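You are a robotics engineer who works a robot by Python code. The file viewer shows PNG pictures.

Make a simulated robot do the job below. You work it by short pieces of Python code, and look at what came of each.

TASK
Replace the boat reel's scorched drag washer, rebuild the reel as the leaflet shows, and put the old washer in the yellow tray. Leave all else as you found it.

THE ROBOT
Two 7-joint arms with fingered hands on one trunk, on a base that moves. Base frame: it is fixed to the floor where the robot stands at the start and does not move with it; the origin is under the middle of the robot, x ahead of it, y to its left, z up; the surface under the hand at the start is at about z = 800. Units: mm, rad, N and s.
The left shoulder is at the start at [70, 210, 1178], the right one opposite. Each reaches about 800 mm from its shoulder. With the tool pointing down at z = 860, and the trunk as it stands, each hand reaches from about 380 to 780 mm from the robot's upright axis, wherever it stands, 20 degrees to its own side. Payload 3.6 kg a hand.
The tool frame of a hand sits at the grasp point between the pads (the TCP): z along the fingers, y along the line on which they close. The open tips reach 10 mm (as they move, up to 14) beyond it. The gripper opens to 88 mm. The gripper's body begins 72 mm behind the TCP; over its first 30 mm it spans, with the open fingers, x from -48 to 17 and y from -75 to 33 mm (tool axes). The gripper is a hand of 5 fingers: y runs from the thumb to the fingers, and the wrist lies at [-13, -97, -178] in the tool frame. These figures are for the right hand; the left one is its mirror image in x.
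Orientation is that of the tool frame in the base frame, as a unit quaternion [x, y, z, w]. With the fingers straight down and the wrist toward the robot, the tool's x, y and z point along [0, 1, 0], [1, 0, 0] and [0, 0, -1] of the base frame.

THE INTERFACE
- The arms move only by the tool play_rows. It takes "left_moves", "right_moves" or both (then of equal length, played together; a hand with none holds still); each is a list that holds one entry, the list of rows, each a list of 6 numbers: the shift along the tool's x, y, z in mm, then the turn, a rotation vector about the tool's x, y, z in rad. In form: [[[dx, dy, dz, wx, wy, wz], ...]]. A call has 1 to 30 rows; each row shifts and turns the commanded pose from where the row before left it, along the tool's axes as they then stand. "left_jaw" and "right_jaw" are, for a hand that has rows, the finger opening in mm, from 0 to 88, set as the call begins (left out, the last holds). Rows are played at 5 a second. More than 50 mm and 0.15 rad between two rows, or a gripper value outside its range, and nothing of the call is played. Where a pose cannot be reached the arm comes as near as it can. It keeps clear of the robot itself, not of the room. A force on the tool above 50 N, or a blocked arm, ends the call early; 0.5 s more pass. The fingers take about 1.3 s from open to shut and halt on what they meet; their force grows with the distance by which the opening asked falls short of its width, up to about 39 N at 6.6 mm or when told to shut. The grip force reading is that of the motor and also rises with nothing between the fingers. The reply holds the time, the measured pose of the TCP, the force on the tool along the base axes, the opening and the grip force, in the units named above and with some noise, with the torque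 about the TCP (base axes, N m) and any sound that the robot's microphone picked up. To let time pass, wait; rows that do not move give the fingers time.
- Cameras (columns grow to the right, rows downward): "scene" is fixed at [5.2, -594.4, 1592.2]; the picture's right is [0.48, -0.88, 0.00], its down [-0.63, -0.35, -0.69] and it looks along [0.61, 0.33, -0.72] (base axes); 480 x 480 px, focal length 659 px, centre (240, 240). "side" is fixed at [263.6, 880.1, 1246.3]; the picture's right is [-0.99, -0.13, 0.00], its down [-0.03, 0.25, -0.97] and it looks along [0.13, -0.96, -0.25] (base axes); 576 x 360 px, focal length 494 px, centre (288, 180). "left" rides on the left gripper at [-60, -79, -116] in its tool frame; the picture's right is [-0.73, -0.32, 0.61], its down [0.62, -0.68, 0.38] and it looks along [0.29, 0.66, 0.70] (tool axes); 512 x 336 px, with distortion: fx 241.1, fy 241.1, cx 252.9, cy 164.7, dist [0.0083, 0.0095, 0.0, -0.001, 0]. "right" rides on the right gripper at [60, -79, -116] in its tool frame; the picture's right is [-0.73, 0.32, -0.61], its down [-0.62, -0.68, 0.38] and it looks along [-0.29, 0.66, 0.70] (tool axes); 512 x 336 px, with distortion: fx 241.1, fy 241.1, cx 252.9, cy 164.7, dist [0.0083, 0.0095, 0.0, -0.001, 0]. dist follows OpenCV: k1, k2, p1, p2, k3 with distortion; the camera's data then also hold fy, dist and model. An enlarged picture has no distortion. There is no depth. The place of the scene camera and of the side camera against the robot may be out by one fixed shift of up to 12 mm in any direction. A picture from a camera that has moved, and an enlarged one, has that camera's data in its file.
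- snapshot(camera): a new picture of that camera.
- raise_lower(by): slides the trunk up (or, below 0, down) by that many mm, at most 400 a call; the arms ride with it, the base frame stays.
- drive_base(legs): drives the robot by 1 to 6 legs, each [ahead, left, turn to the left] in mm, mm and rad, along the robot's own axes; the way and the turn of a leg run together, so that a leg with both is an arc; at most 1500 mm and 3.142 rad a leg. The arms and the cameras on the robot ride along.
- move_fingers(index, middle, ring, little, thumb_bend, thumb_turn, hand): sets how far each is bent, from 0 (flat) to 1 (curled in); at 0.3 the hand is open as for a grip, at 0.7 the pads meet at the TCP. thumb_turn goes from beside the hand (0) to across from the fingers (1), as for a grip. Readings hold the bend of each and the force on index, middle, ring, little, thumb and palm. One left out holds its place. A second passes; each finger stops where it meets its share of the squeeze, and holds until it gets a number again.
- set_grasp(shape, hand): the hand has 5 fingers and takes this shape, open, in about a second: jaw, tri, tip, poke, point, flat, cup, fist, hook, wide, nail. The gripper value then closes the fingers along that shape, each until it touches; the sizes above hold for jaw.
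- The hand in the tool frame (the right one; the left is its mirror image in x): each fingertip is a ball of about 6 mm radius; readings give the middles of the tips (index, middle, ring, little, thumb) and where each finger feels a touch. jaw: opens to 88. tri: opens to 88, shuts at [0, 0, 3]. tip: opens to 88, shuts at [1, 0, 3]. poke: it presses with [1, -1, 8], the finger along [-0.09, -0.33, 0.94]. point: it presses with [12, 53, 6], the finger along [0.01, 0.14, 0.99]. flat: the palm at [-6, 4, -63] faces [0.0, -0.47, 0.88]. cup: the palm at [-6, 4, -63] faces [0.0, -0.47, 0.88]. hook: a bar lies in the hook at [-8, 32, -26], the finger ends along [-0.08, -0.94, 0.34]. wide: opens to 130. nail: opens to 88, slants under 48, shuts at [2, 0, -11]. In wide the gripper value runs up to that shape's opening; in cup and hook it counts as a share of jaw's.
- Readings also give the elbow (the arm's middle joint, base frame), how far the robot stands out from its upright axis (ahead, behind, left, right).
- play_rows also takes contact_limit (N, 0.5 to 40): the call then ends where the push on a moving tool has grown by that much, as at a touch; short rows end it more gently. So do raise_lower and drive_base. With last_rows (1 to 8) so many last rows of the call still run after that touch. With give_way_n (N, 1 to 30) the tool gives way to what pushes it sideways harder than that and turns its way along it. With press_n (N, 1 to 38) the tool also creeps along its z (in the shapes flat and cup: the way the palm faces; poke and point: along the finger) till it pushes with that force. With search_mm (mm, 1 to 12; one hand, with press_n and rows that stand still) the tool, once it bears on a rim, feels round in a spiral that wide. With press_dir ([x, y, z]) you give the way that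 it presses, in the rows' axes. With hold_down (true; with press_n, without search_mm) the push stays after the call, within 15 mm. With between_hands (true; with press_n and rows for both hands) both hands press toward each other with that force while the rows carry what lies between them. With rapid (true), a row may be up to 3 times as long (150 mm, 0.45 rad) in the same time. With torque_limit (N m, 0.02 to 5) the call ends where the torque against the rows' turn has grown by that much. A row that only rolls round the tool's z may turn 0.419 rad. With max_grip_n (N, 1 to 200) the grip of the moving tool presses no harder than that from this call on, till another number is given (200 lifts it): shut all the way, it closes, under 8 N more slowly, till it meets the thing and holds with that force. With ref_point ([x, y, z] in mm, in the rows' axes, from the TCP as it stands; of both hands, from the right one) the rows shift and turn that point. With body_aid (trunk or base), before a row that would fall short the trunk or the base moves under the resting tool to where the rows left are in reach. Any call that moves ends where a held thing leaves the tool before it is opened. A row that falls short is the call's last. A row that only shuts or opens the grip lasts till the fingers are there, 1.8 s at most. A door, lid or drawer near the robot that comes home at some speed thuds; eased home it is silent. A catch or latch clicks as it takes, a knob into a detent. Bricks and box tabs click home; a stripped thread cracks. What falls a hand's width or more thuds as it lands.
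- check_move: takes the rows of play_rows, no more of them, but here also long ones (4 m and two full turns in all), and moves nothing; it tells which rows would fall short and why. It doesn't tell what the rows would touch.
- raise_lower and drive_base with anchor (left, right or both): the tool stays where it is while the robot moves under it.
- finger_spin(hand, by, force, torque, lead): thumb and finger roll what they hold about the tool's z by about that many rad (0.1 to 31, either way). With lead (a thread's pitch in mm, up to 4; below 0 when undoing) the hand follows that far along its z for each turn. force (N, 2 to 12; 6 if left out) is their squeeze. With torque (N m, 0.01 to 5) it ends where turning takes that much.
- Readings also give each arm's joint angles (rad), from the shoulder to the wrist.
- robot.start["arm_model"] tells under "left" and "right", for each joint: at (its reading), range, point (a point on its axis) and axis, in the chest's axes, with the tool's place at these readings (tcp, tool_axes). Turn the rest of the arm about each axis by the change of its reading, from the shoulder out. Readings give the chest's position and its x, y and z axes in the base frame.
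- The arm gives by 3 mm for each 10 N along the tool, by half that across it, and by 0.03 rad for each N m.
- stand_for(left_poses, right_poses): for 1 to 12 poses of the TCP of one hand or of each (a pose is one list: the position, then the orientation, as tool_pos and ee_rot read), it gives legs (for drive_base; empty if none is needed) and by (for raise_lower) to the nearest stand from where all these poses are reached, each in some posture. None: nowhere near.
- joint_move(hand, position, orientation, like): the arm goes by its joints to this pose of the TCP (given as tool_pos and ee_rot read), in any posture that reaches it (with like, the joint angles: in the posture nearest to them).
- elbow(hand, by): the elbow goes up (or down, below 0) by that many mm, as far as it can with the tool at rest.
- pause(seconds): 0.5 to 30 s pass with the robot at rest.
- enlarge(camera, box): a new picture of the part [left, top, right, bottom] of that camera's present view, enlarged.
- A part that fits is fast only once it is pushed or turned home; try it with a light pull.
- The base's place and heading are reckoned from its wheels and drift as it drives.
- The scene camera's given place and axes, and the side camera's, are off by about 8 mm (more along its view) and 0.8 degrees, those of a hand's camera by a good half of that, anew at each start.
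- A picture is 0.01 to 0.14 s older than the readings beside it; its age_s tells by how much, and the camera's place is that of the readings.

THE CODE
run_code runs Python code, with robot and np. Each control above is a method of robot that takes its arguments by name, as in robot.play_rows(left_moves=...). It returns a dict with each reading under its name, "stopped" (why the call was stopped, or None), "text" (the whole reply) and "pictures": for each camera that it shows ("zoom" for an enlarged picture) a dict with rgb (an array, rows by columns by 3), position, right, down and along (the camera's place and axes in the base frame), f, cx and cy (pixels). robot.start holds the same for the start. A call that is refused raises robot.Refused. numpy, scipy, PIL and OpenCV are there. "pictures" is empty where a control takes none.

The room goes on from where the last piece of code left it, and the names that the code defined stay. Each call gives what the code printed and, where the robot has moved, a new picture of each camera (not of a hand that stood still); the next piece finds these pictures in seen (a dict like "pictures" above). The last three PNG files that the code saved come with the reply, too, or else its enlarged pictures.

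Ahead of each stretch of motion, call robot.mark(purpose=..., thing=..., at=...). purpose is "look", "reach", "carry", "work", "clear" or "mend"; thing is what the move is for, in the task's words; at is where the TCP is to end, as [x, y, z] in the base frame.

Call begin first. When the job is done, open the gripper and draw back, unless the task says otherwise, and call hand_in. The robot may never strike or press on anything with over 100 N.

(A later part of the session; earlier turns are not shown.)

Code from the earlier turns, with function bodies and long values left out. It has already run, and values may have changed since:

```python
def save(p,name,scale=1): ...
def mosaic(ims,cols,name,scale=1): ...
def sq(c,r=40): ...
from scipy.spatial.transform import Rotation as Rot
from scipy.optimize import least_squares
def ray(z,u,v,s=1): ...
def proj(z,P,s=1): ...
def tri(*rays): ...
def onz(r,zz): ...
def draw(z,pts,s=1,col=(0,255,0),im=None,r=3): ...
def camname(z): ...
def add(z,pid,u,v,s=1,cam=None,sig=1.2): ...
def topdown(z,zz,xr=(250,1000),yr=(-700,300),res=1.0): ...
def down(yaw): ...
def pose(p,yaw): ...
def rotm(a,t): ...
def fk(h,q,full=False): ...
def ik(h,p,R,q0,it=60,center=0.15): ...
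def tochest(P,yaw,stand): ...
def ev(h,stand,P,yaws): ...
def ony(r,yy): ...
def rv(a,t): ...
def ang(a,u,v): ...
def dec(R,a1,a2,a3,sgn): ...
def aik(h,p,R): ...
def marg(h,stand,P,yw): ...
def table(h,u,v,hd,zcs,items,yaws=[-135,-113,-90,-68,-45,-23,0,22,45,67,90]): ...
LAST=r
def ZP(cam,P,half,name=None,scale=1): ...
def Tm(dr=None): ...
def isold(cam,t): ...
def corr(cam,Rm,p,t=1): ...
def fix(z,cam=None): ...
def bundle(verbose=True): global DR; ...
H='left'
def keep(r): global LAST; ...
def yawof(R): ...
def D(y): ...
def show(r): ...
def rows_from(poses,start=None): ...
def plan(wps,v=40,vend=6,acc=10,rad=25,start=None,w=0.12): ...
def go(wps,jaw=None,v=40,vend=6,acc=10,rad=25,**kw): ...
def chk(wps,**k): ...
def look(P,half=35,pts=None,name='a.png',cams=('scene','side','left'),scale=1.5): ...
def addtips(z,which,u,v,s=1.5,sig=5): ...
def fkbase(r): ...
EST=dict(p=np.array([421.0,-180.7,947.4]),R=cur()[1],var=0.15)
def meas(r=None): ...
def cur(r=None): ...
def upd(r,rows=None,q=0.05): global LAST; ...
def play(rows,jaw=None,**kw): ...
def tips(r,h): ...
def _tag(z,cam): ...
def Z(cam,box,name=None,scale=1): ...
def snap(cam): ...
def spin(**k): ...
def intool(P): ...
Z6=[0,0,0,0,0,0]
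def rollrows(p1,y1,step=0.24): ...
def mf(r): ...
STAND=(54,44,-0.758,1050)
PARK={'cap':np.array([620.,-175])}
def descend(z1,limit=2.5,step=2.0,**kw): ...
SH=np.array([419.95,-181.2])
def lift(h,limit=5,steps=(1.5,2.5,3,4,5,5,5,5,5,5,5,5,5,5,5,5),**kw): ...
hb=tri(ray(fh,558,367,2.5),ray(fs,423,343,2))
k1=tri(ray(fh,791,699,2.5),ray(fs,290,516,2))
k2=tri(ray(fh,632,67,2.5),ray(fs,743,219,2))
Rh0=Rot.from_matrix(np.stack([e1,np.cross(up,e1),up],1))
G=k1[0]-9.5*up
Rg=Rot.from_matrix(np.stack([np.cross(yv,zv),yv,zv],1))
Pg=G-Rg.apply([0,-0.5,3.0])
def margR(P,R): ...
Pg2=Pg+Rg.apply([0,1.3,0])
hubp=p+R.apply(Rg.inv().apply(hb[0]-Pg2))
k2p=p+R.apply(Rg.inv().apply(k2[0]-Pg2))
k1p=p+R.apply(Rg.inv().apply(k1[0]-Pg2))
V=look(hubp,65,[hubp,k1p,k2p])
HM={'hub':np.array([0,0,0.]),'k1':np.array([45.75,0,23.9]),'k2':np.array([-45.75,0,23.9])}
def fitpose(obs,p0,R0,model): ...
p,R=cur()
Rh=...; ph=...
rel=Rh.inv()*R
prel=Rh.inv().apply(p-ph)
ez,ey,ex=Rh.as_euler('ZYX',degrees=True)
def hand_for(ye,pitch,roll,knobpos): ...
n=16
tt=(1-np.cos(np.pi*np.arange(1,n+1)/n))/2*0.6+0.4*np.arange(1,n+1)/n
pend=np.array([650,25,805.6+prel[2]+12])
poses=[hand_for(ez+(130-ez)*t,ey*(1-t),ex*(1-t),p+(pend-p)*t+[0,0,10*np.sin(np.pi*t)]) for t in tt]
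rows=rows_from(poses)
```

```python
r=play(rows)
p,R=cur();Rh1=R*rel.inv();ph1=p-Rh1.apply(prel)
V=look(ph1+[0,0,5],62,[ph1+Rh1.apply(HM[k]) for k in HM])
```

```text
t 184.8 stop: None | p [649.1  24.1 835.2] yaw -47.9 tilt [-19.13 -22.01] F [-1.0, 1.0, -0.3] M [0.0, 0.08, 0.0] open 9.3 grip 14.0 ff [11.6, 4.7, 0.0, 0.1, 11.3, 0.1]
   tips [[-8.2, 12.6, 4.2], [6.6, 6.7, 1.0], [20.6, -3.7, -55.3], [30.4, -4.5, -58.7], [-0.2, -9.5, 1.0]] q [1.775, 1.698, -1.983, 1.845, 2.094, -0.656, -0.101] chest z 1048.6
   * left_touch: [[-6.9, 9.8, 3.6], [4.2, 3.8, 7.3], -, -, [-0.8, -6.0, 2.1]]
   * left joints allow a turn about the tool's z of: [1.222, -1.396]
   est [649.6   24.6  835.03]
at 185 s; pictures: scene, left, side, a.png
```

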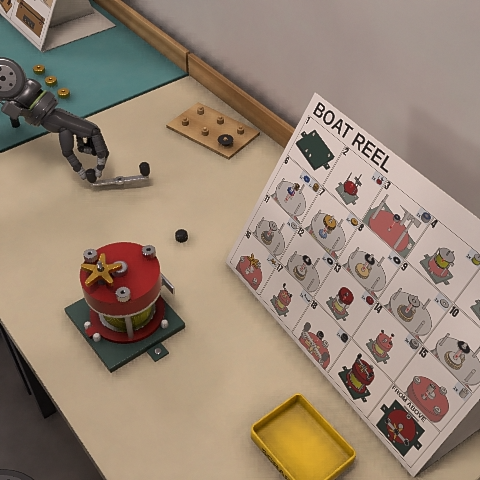

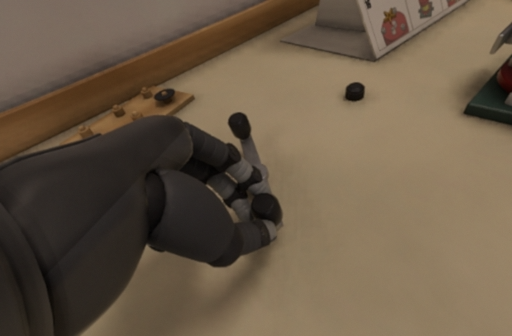

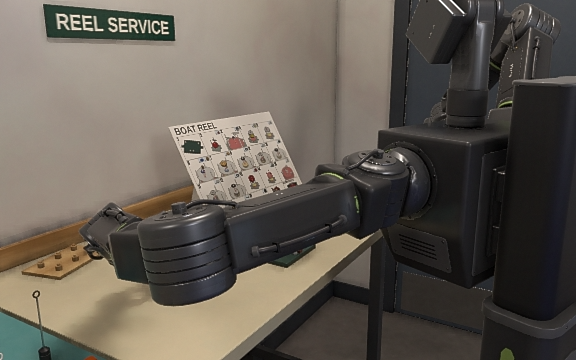

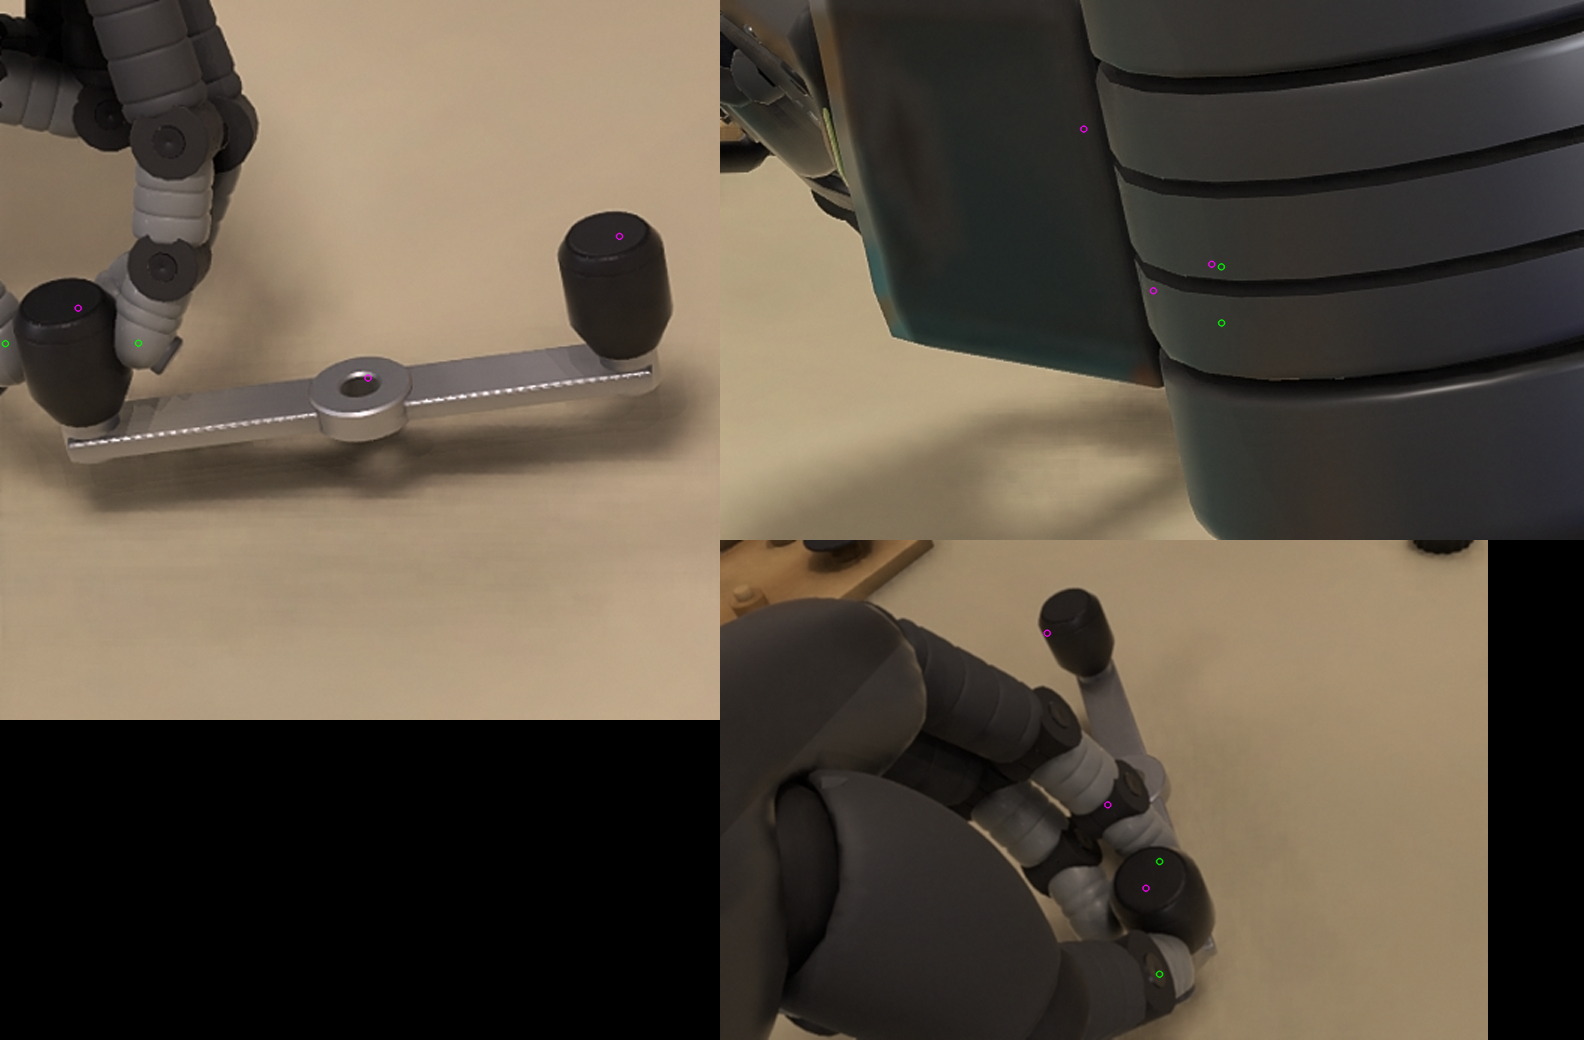

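```python
ph,Rh=fitpose([(V[0],'hub',360,385,1.5),(V[0],'k2',607,234,1.5),(V[0],'k1',62,303,1.5),(V[2],'k2',344,68,1.5),(V[2],'k1',431,339,1.5)],ph1,Rh1,HM)
print(ph,Rh.as_euler('ZYX',degrees=True))
p,R=cur();rel=Rh.inv()*R;prel=Rh.inv().apply(p-ph);ez=Rh.as_euler('ZYX',degrees=True)[0]
Rl=Rot.from_euler('z',ez,degrees=True)*rel
zt=806.0+prel[2];print(zt)
r=go([([p[0],p[1],zt+4],Rl)],v=8,acc=4,vend=2,contact_limit=4)
r=descend(zt-3,limit=2.5,step=1.2)
p,R=cur();Rh1=R*rel.inv();ph1=p-Rh1.apply(prel)
V=look(ph1+[0,0,5],62,[ph1+Rh1.apply(HM[k]) for k in HM],cams=('scene','left'))
```

```text
fit res 0.5768222892473105
[671.66 -19.99 823.17] [126.97   2.07   9.15]
820.9027490618297
t 186.1 stop: None | p [649.1  24.3 824. ] yaw -48.3 tilt [-13.53 -15.56] F [0.8, -0.1, -0.2] M [0.02, 0.0, -0.04] open 8.6 grip 6.0 ff [7.1, 0.0, 0.1, 0.0, 7.2, 0.0]
   tips [[-7.6, 12.8, 4.0], [7.7, 6.5, 1.0], [20.6, -3.7, -55.3], [30.4, -4.5, -58.7], [-0.2, -9.5, 1.0]] q [1.733, 1.688, -1.93, 1.925, 1.778, -0.654, 0.113] chest z 1048.6
   * left_touch: [[-7.5, 9.8, 2.7], -, -, -, [-1.9, -5.6, 3.8]]
   * left joints allow a turn about the tool's z of: [1.396, -1.222]
   est [649.4   24.48 824.55]
t 187.7 stop: stopped in row 5 (left hand): the force on the tool changed by as much as was asked; the commanded pose now lies on the row's line, as far along as the tool got | p [648.3  24.7 821.7] yaw -48.3 tilt [-13.53 -15.56] F [0.6, 0.0, 0.4] M [0.02, 0.01, 0.05] open 9.3 grip 9.0 ff [6.7, 0.0, 0.1, 0.0, 6.5, 0.0]
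   tips [[-7.0, 12.7, 3.6], [7.7, 5.2, 1.8], [20.6, -3.7, -55.3], [30.4, -4.5, -58.7], [-0.2, -9.5, 1.0]] q [1.726, 1.689, -1.932, 1.929, 1.777, -0.646, 0.112] chest z 1048.6
   * left_touch: [[-6.8, 9.5, 3.8], -, -, -, [-2.5, -6.2, 3.1]]
   * left joints allow a turn about the tool's z of: [1.396, -1.222]
   * stopped in row 5 (left hand): the force on the tool changed by as much as was asked; the commanded pose now lies on the row's line, as far along as the tool got
   est [648.3  24.7 821.7]
at 188 s; pictures: scene, left, side, a.png
```

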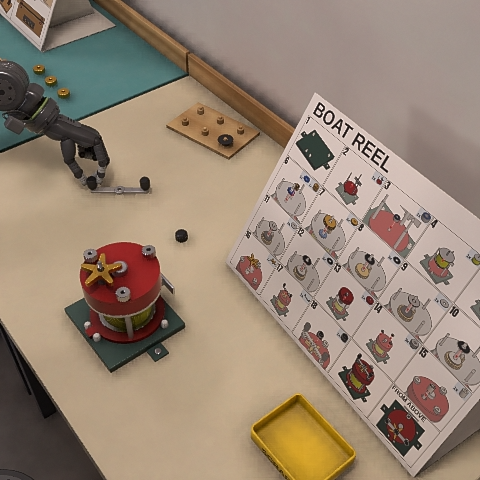

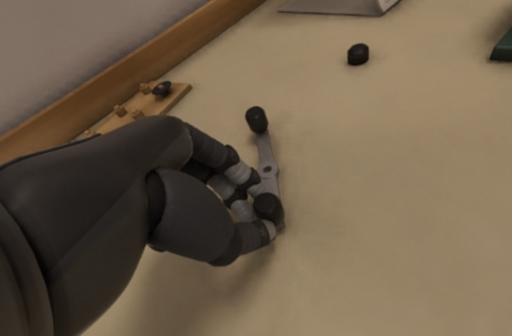

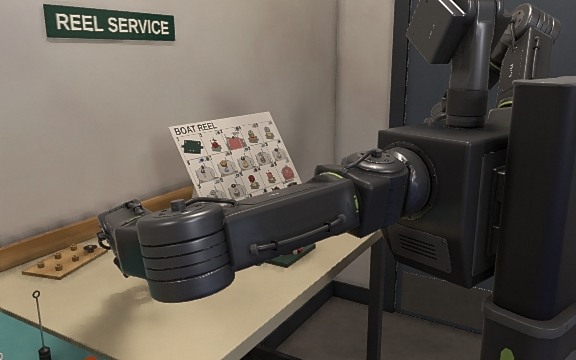

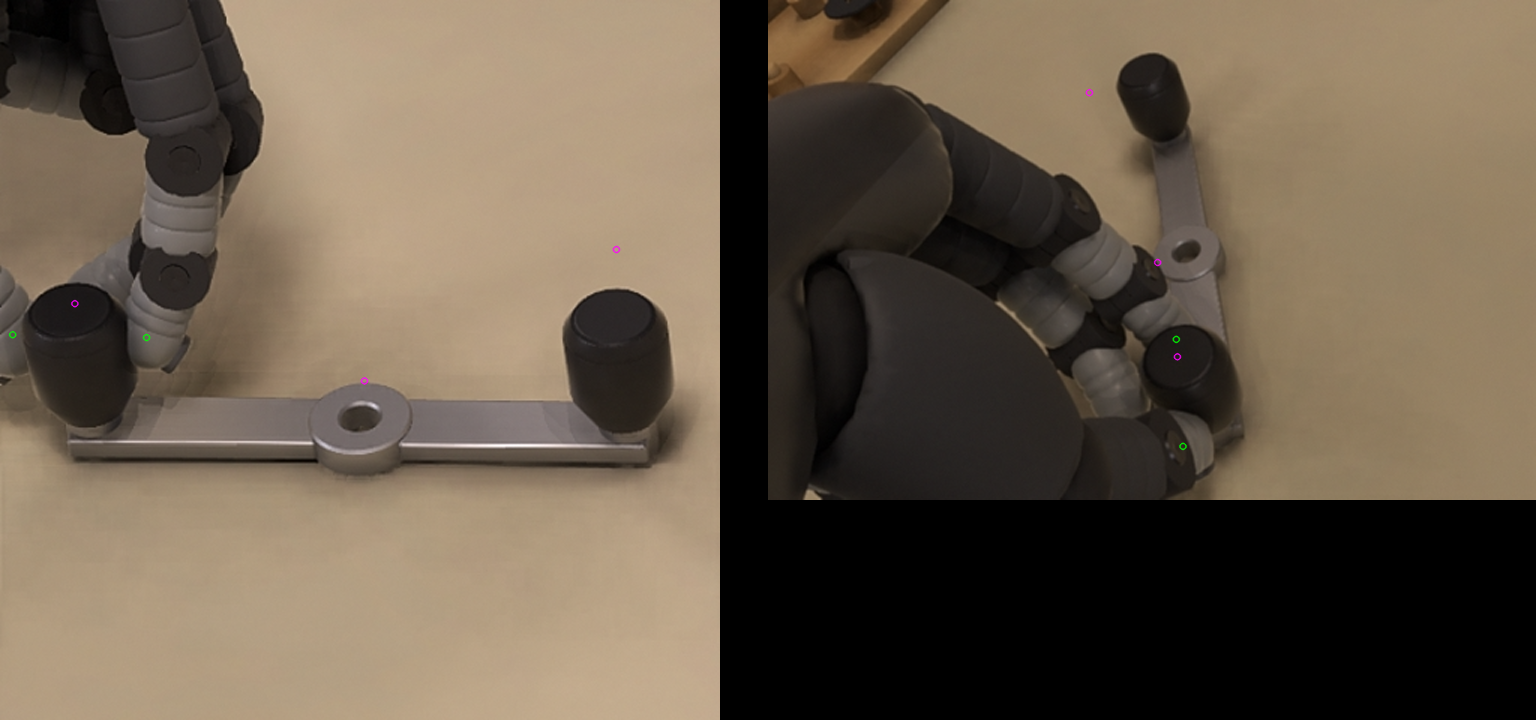

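```python
robot.mark(purpose='clear',thing='handle',at=[655,35,870])
r=play([Z6],jaw=30)
S2=ZP('scene',[*SH,930],34,'b.png',2)
V=look(ph1+[0,0,5],62,None,cams=('scene','left'))
```

```text
t 189.5 stop: None | p [648.3  24.7 821.7] yaw -48.2 tilt [-13.39 -15.63] F [-0.2, 0.3, -0.5] M [0.01, -0.01, -0.02] open 30.9 grip 0.1 ff [0.1, 0.0, 0.1, 0.0, 0.1, 0.1]
   tips [[-7.5, 19.8, 3.5], [6.1, 20.3, 3.4], [21.5, -6.0, -46.8], [30.6, -7.0, -53.5], [0.0, -22.0, 2.3]] q [1.726, 1.689, -1.934, 1.929, 1.777, -0.644, 0.112] chest z 1048.6
   * left_mean force: [0.04, -0.12, -0.01]
   * right_mean force: [0.12, 0.08, -0.01]
   * left joints allow a turn about the tool's z of: [1.396, -1.222]
   est [648.3  24.7 821.7]
at 190 s; pictures: scene, left, side, b.png, a.png
```

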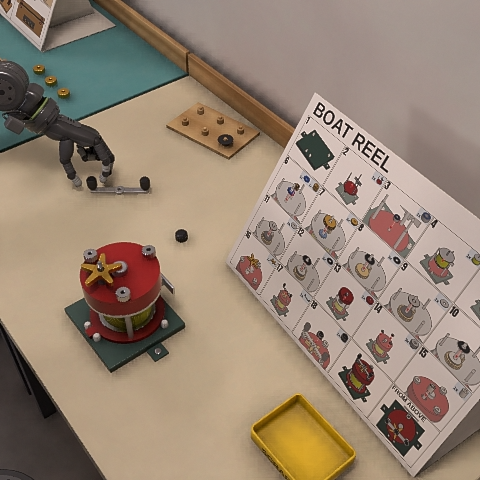

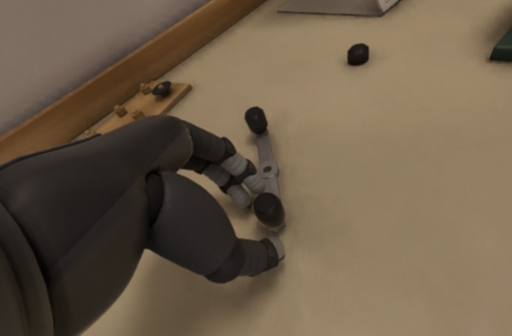

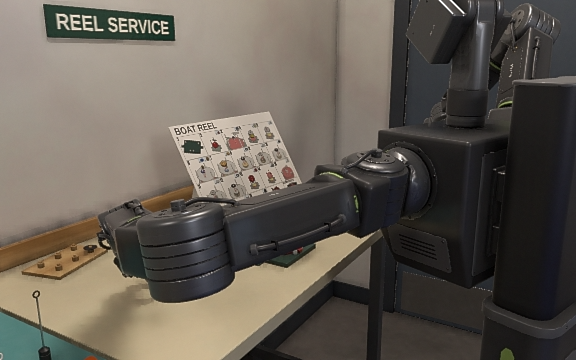

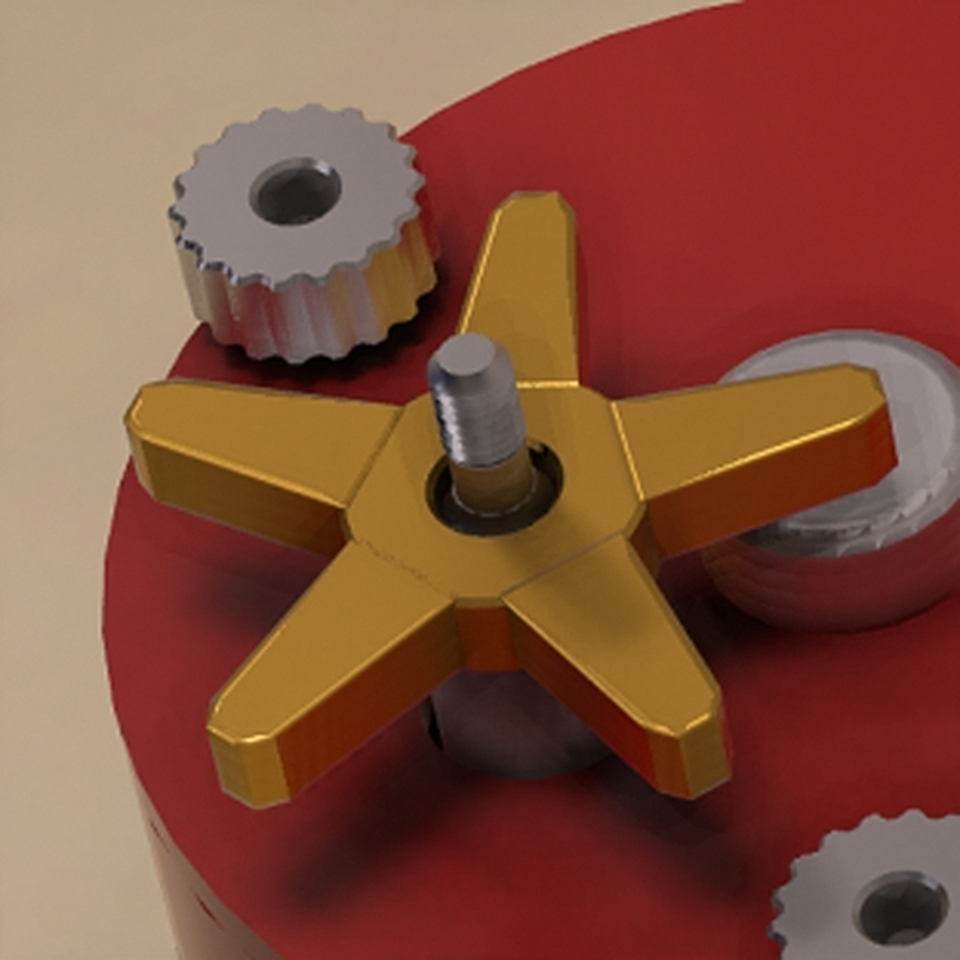

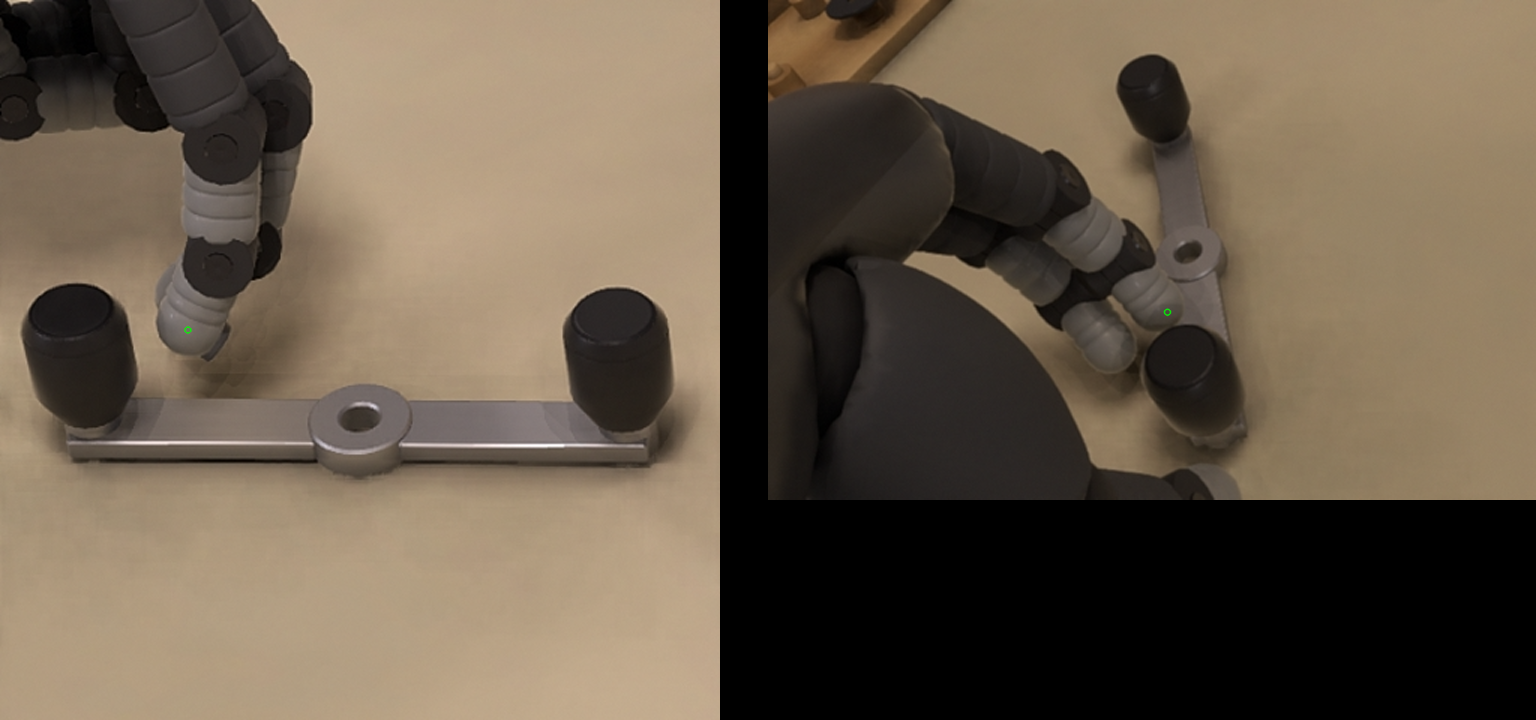

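```python
hk=[onz(ray(fix(V[0]),*uv,1.5),zz) for uv,zz in (((72,310),829.6),((614,315),829.6),((359,416),805.7))];print(hk)
PARK['handle']=hk
f=fix(S2)
print('stud',onz(ray(f,467,354,2),944.4),'star c',onz(ray(f,495,485,2),931.2),'nutL',onz(ray(f,296,191,2),920.3),'nutR',onz(ray(f,901,908,2),920.3))
def star_angle(f,uvs,zz,c,s):
    P=np.array([onz(ray(f,*uv,s),zz)[:2] for uv in uvs])-c
    a=np.arctan2(P[:,1],P[:,0]);print(np.degrees(a),np.linalg.norm(P,axis=1))
    return np.degrees(np.angle(np.exp(5j*a).mean())/5)
c=onz(ray(f,495,485,2),931.2)[:2]
A0=star_angle(f,[(538,198),(868,378),(698,722),(238,730),(139,405)],931.2,c,2);print(A0)
print([onz(ray(f,*uv,2),931.2)[:2]-c for uv in [(456,600),(503,598),(625,535),(642,502),(612,403),(345,510),(355,540)]])
```

```text
[array([643.71,  18.66, 829.6 ]), array([686.2 , -62.83, 829.6 ]), array([664.99, -21.73, 805.7 ])]
stud [ 420.14 -181.79  944.4 ] star c [ 419.56 -182.27  931.2 ] nutL [ 442.79 -145.64  920.3 ] nutR [ 408.06 -223.26  920.3 ]
[  29.49  -40.06 -113.66  174.81  102.28] [27.3  27.1  27.58 26.82 27.33]
30.57278811675194
[array([-9.96, -3.88]), array([-8.26, -6.67]), array([  0.53, -10.8 ]), array([  3.6 , -10.07]), array([10.2 , -2.77]), array([-6.89,  7.93]), array([-8.81,  5.65])]
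at 190 s; pictures: none, as the robot has not moved
```

```python
SH=np.array([419.95,-181.5])
def starpose(yaw,z,side=1,off=5.3): return (np.r_[SH,z]-D(yaw).apply([side*off,0,0]),D(yaw))
robot.mark(purpose='reach',thing='star wheel',at=starpose(-59.4,931.5)[0].tolist())
p,R=cur()
wp=[(p-R.apply([0,0,45]),R),([600,-40,985],-55),starpose(-59.4,975),starpose(-59.4,958)]
chk(wp,rad=40)
r=go(wp,rad=40)
r=robot.set_grasp(shape='tip',hand=H);upd(r,[]);show(r)
V=look([*SH,935],45,[[*SH,944.4]]+[[SH[0]+27.3*np.cos(a),SH[1]+27.3*np.sin(a),931] for a in np.radians(A0+72*np.arange(5))])
```

```text
15 every row is in reach
left fingertips at the last pose, as now bent (base frame): [[421.0, -206.0, 956.0], [433.0, -200.0, 956.0], [432.0, -169.0, 1006.0], [440.0, -163.0, 1012.0], [405.0, -166.0, 957.0]]
t 193.8 stop: None | p [ 416.1 -186.7  959. ] yaw -59.3 tilt [-0.14  0.08] F [1.2, -0.2, -0.1] M [-0.02, 0.02, -0.01] open 30.9 grip 0.1 ff [0.1, 0.0, 0.1, 0.0, 0.0, 0.0]
   tips [[-7.5, 19.8, 3.5], [6.1, 20.3, 3.4], [21.6, -6.4, -45.5], [30.3, -6.7, -52.4], [0.0, -22.0, 2.3]] q [2.162, 0.766, -1.843, 2.328, 1.344, -1.21, 1.363] chest z 1048.3
   * left joints allow a turn about the tool's z of: [2.269, -1.92]
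   est [ 415.83 -185.74  958.61]
t 194.7 stop: None | p [ 416.3 -186.6  959. ] yaw -59.3 tilt [-0.14  0.08] F [-0.4, -0.4, -0.2] M [0.0, 0.01, 0.02] open 83.6 grip 0.0 ff [0.0, 0.1, 0.0, 0.0, 0.1, 0.0]
   tips [[-1.2, 48.7, 1.1], [8.3, -3.7, -36.6], [21.6, -6.4, -45.5], [30.3, -6.7, -52.4], [0.3, -48.4, 1.9]] q [2.162, 0.768, -1.843, 2.328, 1.344, -1.21, 1.363] chest z 1048.3
at 195 s; pictures: scene, left, side, a.png
```

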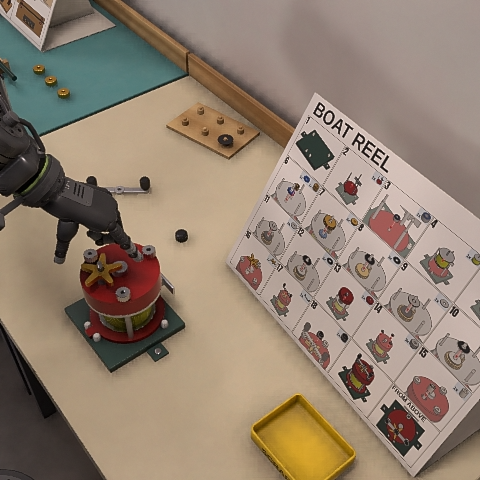

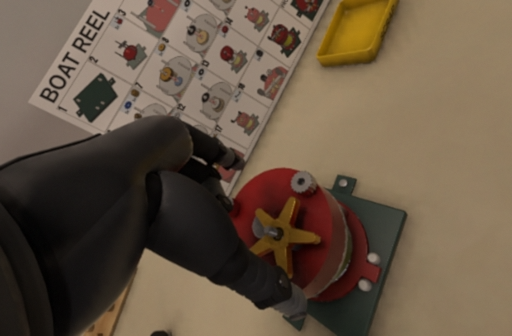

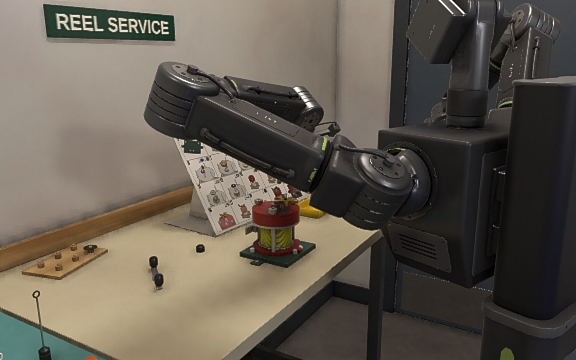

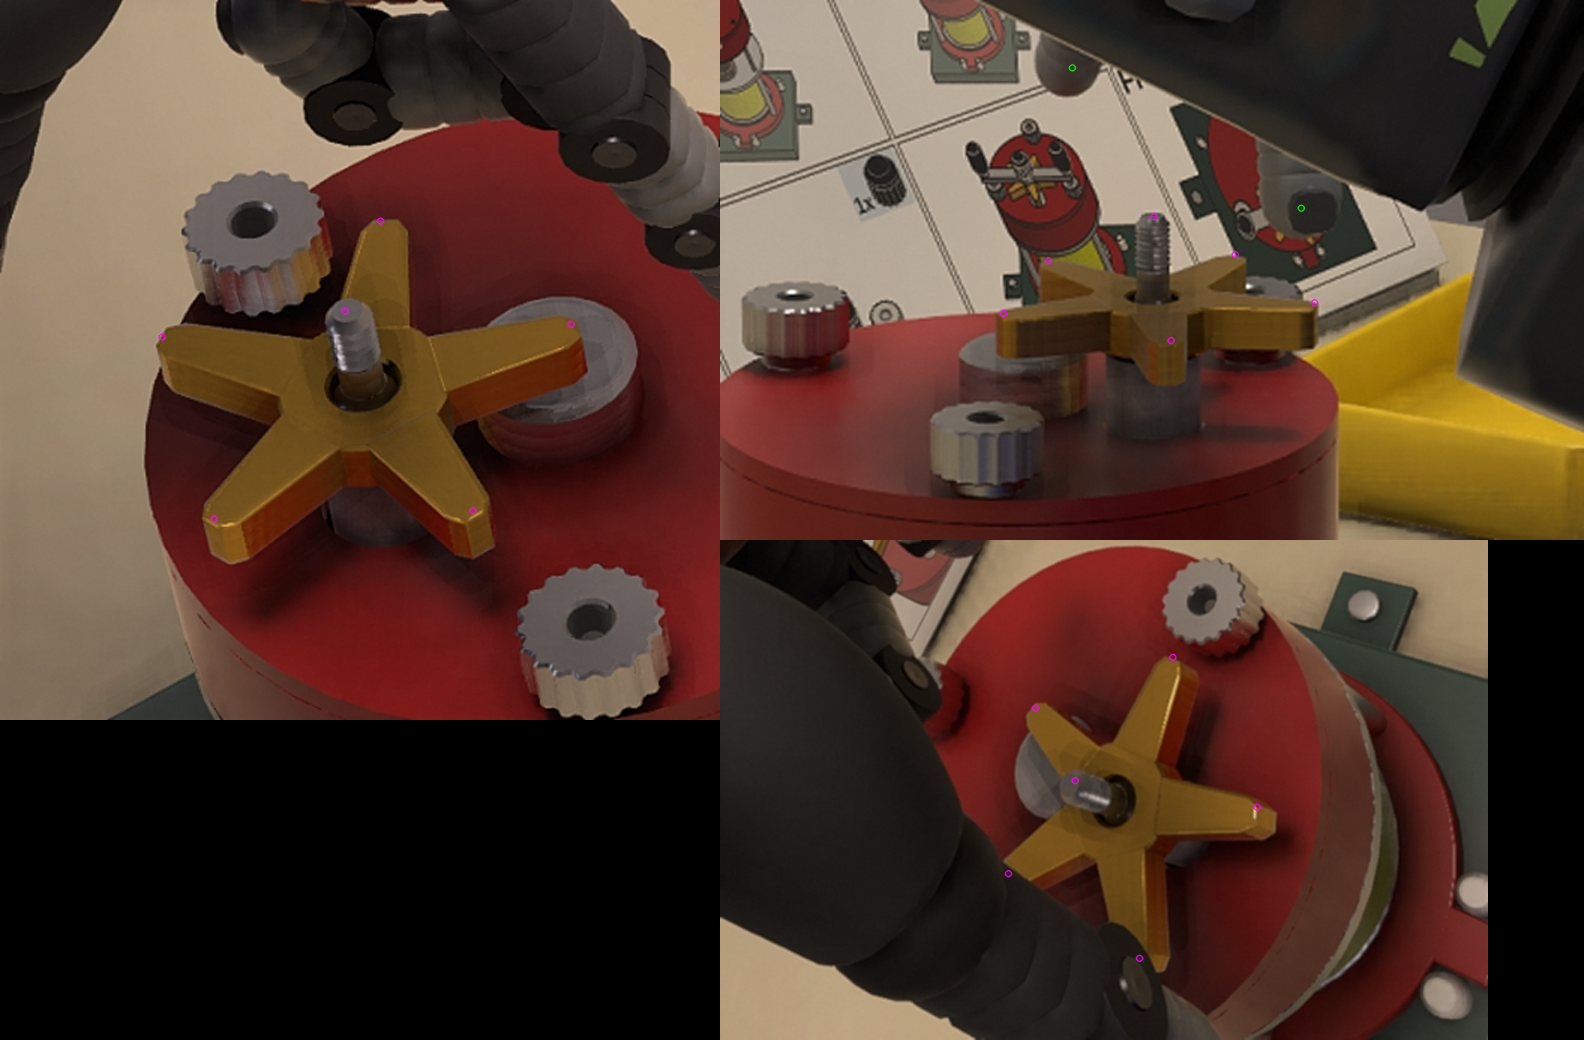

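```python
def upd(r,rows=None,q=0.05):
    global LAST
    LAST=r;m,Rm=meas(r)
    if rows is None: EST.update(p=m,R=Rm,var=0.33);return
    p,R=EST['p'].copy(),EST['R'];L=0
    for w in rows:
        p=p+R.apply(w[:3]);R=R*Rot.from_rotvec(w[3:]);L+=np.linalg.norm(w[:3])+60*np.linalg.norm(w[3:])
    var=EST['var']+q+min(L,300)*0.004
    if np.linalg.norm(m-p)>3.5: print('   (off the plan by',m-p,')');EST.update(p=m,R=Rm,var=0.33);return
    k=var/(var+0.33);EST.update(p=p+k*(m-p),R=R*Rot.from_rotvec(0.5*(R.inv()*Rm).as_rotvec()),var=var*(1-k))
EST.update(p=np.array([416.2,-186.6,959.0]),var=0.17)
p1,R1=starpose(-59.4,931.5)
p,R=cur()
r=play([Z6]+rows_from(plan([(p1+[0,0,18],R1),(p1,R1)],v=10,acc=5,vend=3)),jaw=34,contact_limit=4)
robot.mark(purpose='work',thing='star wheel',at=starpose(-23.4,931.6)[0].tolist())
r=play([Z6,Z6,Z6],jaw=0,max_grip_n=9)
V=look([*SH,932],35,[[*SH,944.4]])
```

```text
t 197.5 stop: None | p [ 414.5 -182.6  931.7] yaw -59.3 tilt [-0.14  0.08] F [-0.4, 0.5, -0.5] M [-0.05, 0.0, 0.01] open 33.8 grip 0.1 ff [0.1, 0.1, 0.0, 0.1, 0.0, 0.0]
   tips [[0.1, 23.1, 3.4], [7.2, -2.2, -39.5], [21.6, -6.4, -45.5], [31.4, -6.6, -52.0], [1.5, -23.1, 1.5]] q [2.126, 0.77, -1.902, 2.368, 1.244, -1.182, 1.424] chest z 1048.0
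   * left joints allow a turn about the tool's z of: [2.443, -2.094]
   est [ 414.94 -183.4   931.6 ]
t 199.3 stop: None | p [ 414.4 -183.1  931.5] yaw -59.5 tilt [-0.14  0.08] F [-0.8, -2.9, -0.4] M [-0.04, 0.01, -0.03] open 14.0 grip 8.6 ff [11.3, 0.0, 0.0, 0.0, 9.2, 0.1]
   tips [[0.6, 14.0, 3.4], [7.8, -3.5, -45.5], [21.0, -5.5, -51.2], [30.0, -5.7, -56.5], [0.2, -14.1, 0.8]] q [2.126, 0.77, -1.902, 2.37, 1.243, -1.182, 1.424] chest z 1047.9
   * left_mean force: [-0.52, -1.5, 0.12]
   * left_touch: [[0.9, 11.3, 4.3], -, -, -, [0.0, -11.3, 2.3]]
   * right_mean force: [-0.03, 0.01, 0.03]
   * left joints allow a turn about the tool's z of: [2.443, -2.094]
   est [ 414.73 -183.28  931.56]
at 199 s; pictures: scene, left, side, a.png
```

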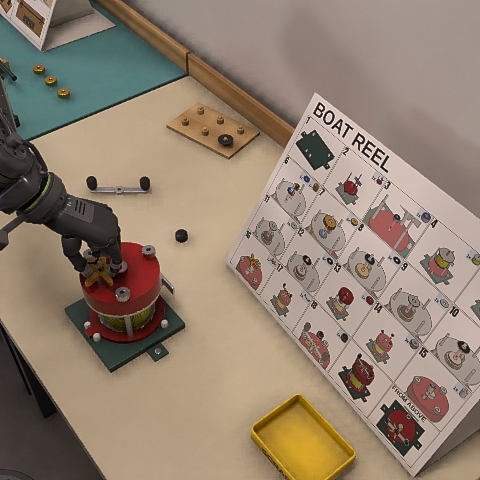

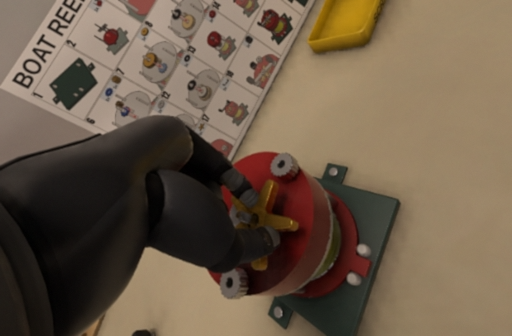

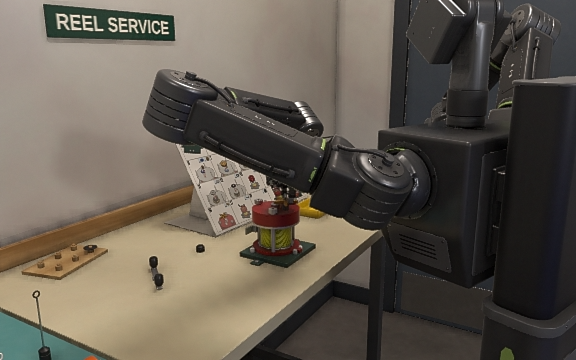

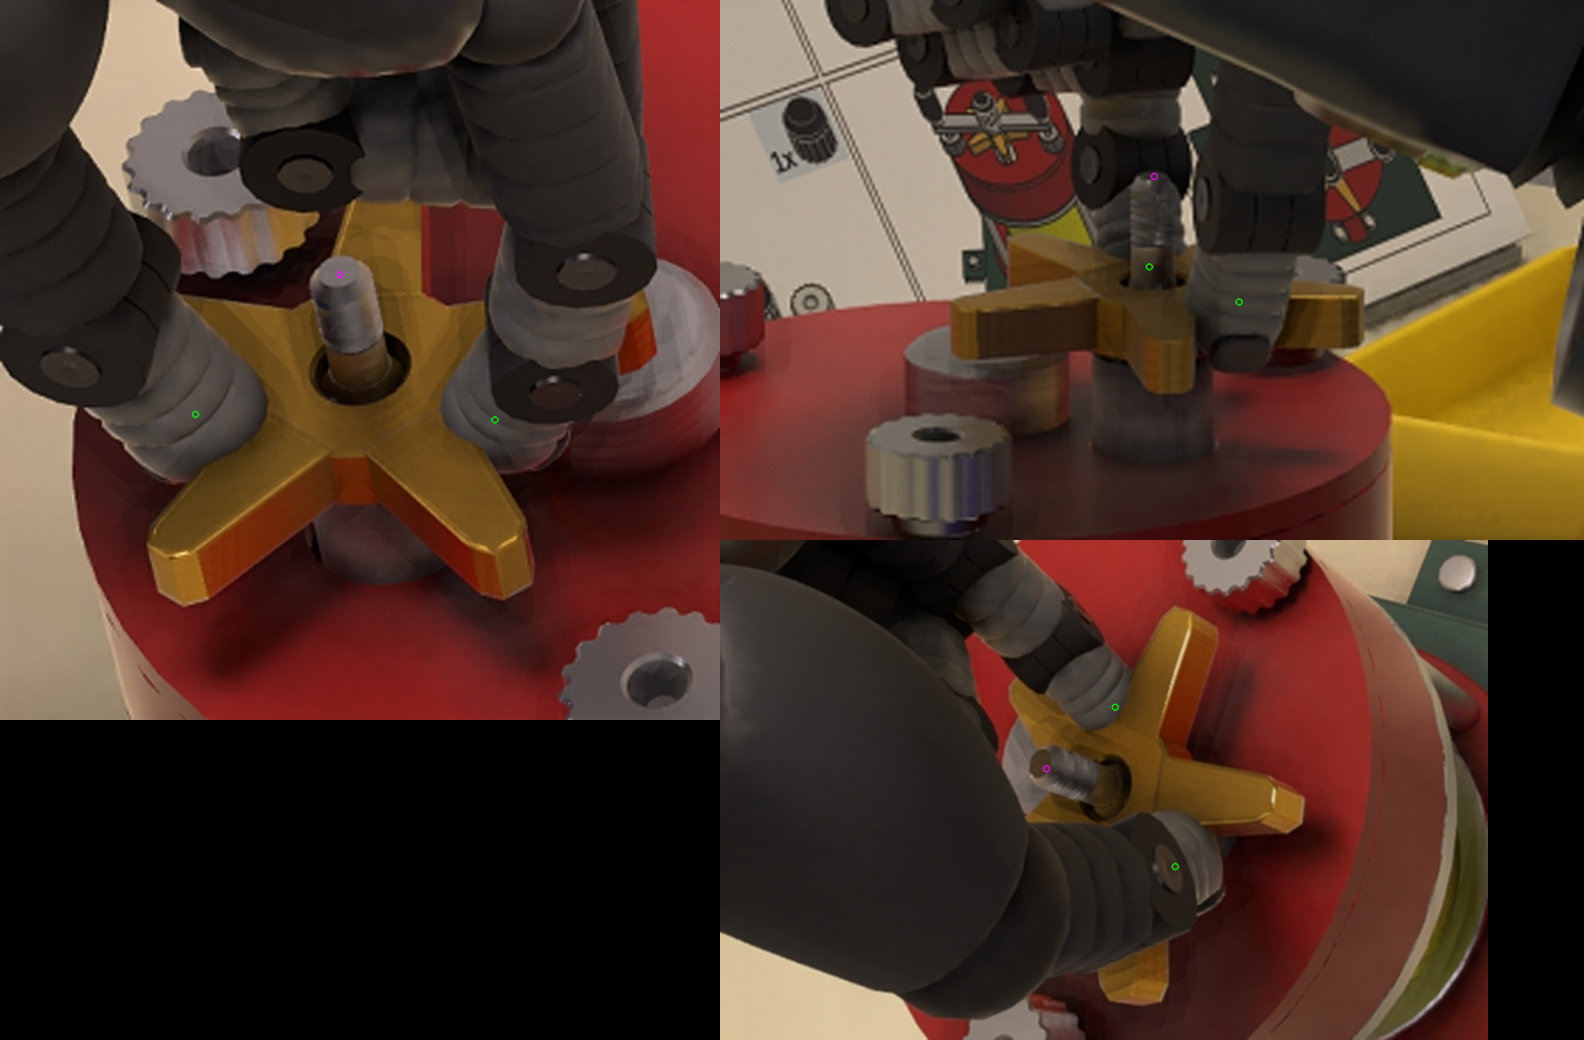

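```python
def arc(yaw1,dz=0,step=0.12,center=None):
    """rows that turn the hand about an upright axis through center"""
    p,R=cur();c=np.r_[SH if center is None else center,0];dy=np.radians((yaw1-yawof(R)+180)%360-180);n=max(1,int(np.ceil(abs(dy)/step)))
    out=[]
    for t in np.arange(1,n+1)/n:
        Q=Rot.from_rotvec([0,0,dy*t]);out.append((c+Q.apply(p-c)+[0,0,dz*t],R*Rot.from_rotvec([0,0,-dy*t])))
    rows=rows_from(out)
    for w in rows: w[3]=w[4]=0.0
    return rows
r=play(arc(-51,step=0.05),torque_limit=0.3)
r=play(arc(-23.4,dz=0.1,step=0.1),torque_limit=0.3)
V=look([*SH,932],35,[[*SH,944.4]])
```

```text
t 200.6 stop: None | p [ 416.  -183.8  932.1] yaw -51.4 tilt [ 0.08 -0.22] F [-2.2, -0.7, 0.0] M [-0.02, 0.01, -0.13] open 14.0 grip 8.9 ff [11.2, 0.0, 0.0, 0.1, 9.5, 0.0]
   tips [[-0.8, 13.4, 3.5], [7.1, -2.1, -49.2], [20.7, -4.3, -54.2], [30.8, -4.3, -59.1], [2.2, -16.3, 3.2]] q [2.18, 0.703, -1.951, 2.365, 1.243, -1.229, 1.602] chest z 1047.8
   * left_touch: [[1.6, 10.9, 4.9], -, -, -, [0.2, -12.4, 2.9]]
   * left joints allow a turn about the tool's z of: [2.618, -1.92]
   est [ 415.43 -183.94  931.78]
t 202.7 stop: None | p [ 418.1 -184.3  931.7] yaw -23.4 tilt [-0.16  0.03] F [2.1, 3.4, -0.1] M [-0.01, -0.03, -0.03] open 12.5 grip 9.1 ff [9.9, 0.0, 0.0, 0.1, 9.5, 0.0]
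   tips [[0.6, 13.7, 4.0], [7.1, -2.1, -49.2], [21.5, -4.0, -55.0], [30.8, -4.3, -59.1], [-2.0, -14.6, 3.7]] q [2.431, 0.398, -2.18, 2.281, 1.468, -1.237, 2.115] chest z 1048.7
   * left_touch: [[-0.2, 10.9, 4.0], -, -, -, [-2.4, -11.2, 3.0]]
   * left joints allow a turn about the tool's z of: [2.967, -1.396]
   est [ 417.57 -185.06  931.79]
at 203 s; pictures: scene, left, side, a.png
```

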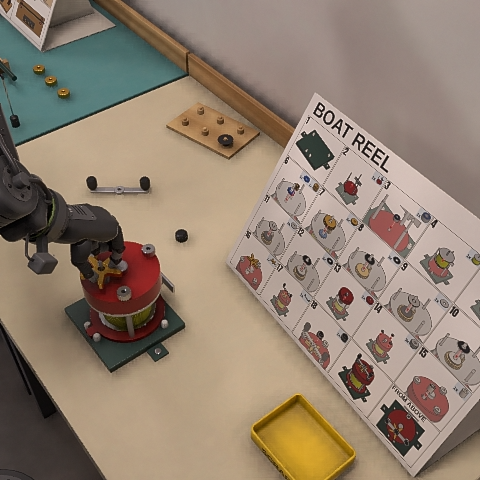

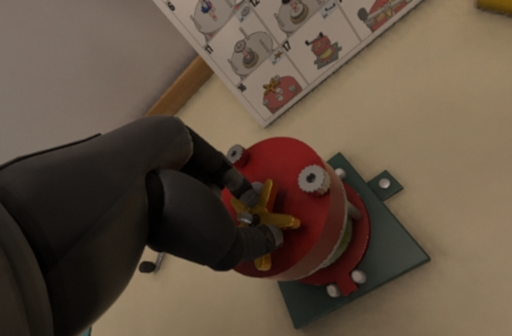

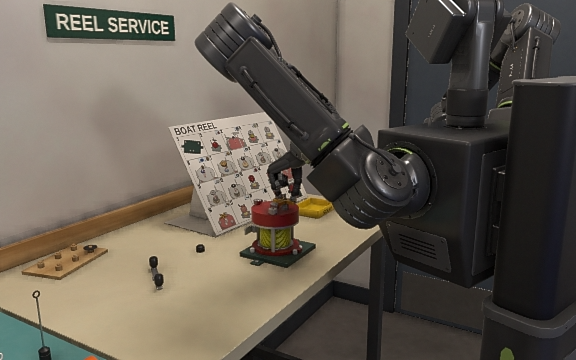

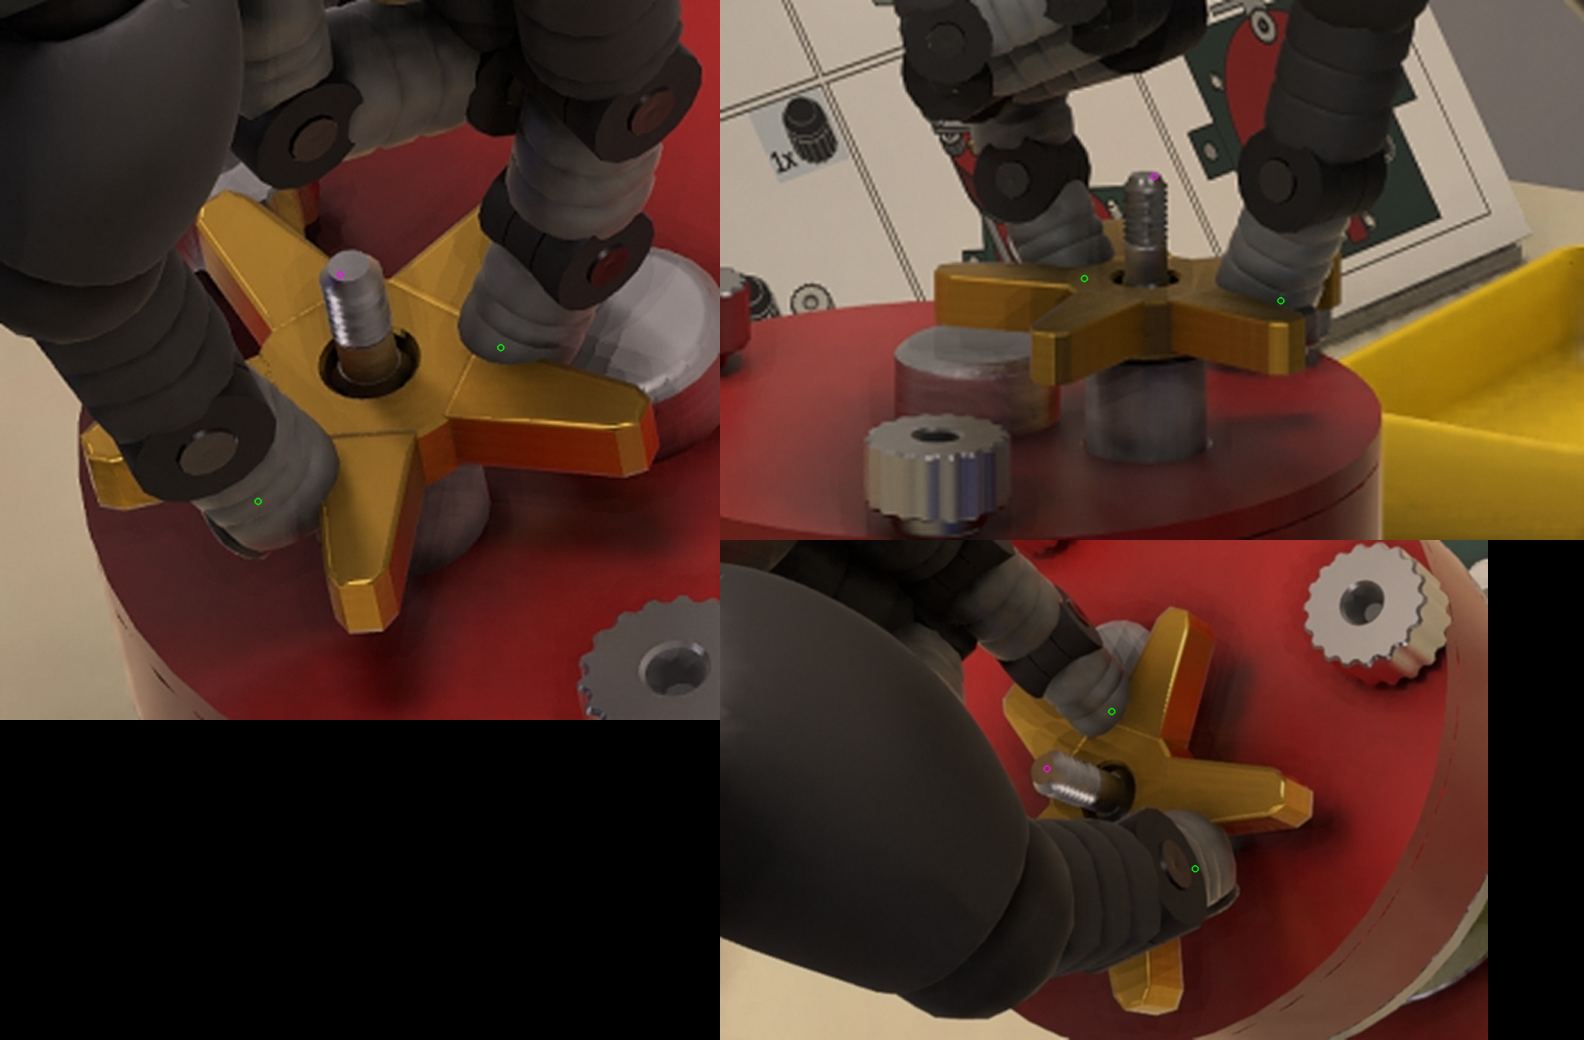

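```python
SH=(onz(ray(fix(V[0]),348,268,1.5),944.4)[:2]+onz(ray(fix(V[2]),1044-720,772-540,1.5),944.4)[:2])/2;print(SH)
YW=-23.4;IDX=np.array([0,33.5,2.8])
def orbit(th0,th1,z0,z1,rr=19.5,step=24,yaw=None):
    R=D(YW if yaw is None else yaw);n=int(np.ceil(abs(th1-th0)/step))
    return [(np.r_[SH+rr*np.array([np.cos(a),np.sin(a)]),z]-R.apply(IDX),R) for a,z in zip(np.radians(np.linspace(th0,th1,n+1)),np.linspace(z0,z1,n+1))]
o=orbit(-41.4,-41.4+360,928.6,929.6)
rows=rows_from(o);print(robot.check_move(left_moves=[rows])['text'])
print([round(float(marg(H,STAND,p,YW)),2) for p,_ in o])
print([round(float(marg(H,STAND,p,0)),2) for p,_ in orbit(-41.4,-41.4+360,928.6,929.6,yaw=0)])
```

```text
[ 420.47 -181.3 ]
every row is in reach
left fingertips at the last pose, as now bent (base frame): [[417.0, -187.0, 928.0], [405.0, -174.0, 981.0], [409.0, -161.0, 987.0], [412.0, -151.0, 991.0], [391.0, -178.0, 929.0]]
[0.21, 0.19, 0.16, 0.13, 0.11, 0.09, 0.08, 0.09, 0.11, 0.13, 0.16, 0.19, 0.21, 0.23, 0.23, 0.21]
[0.24, 0.23, 0.23, 0.23, 0.24, 0.26, 0.26, 0.26, 0.27, 0.28, 0.27, 0.26, 0.25, 0.25, 0.26, 0.24]
at 203 s; pictures: scene, side
```

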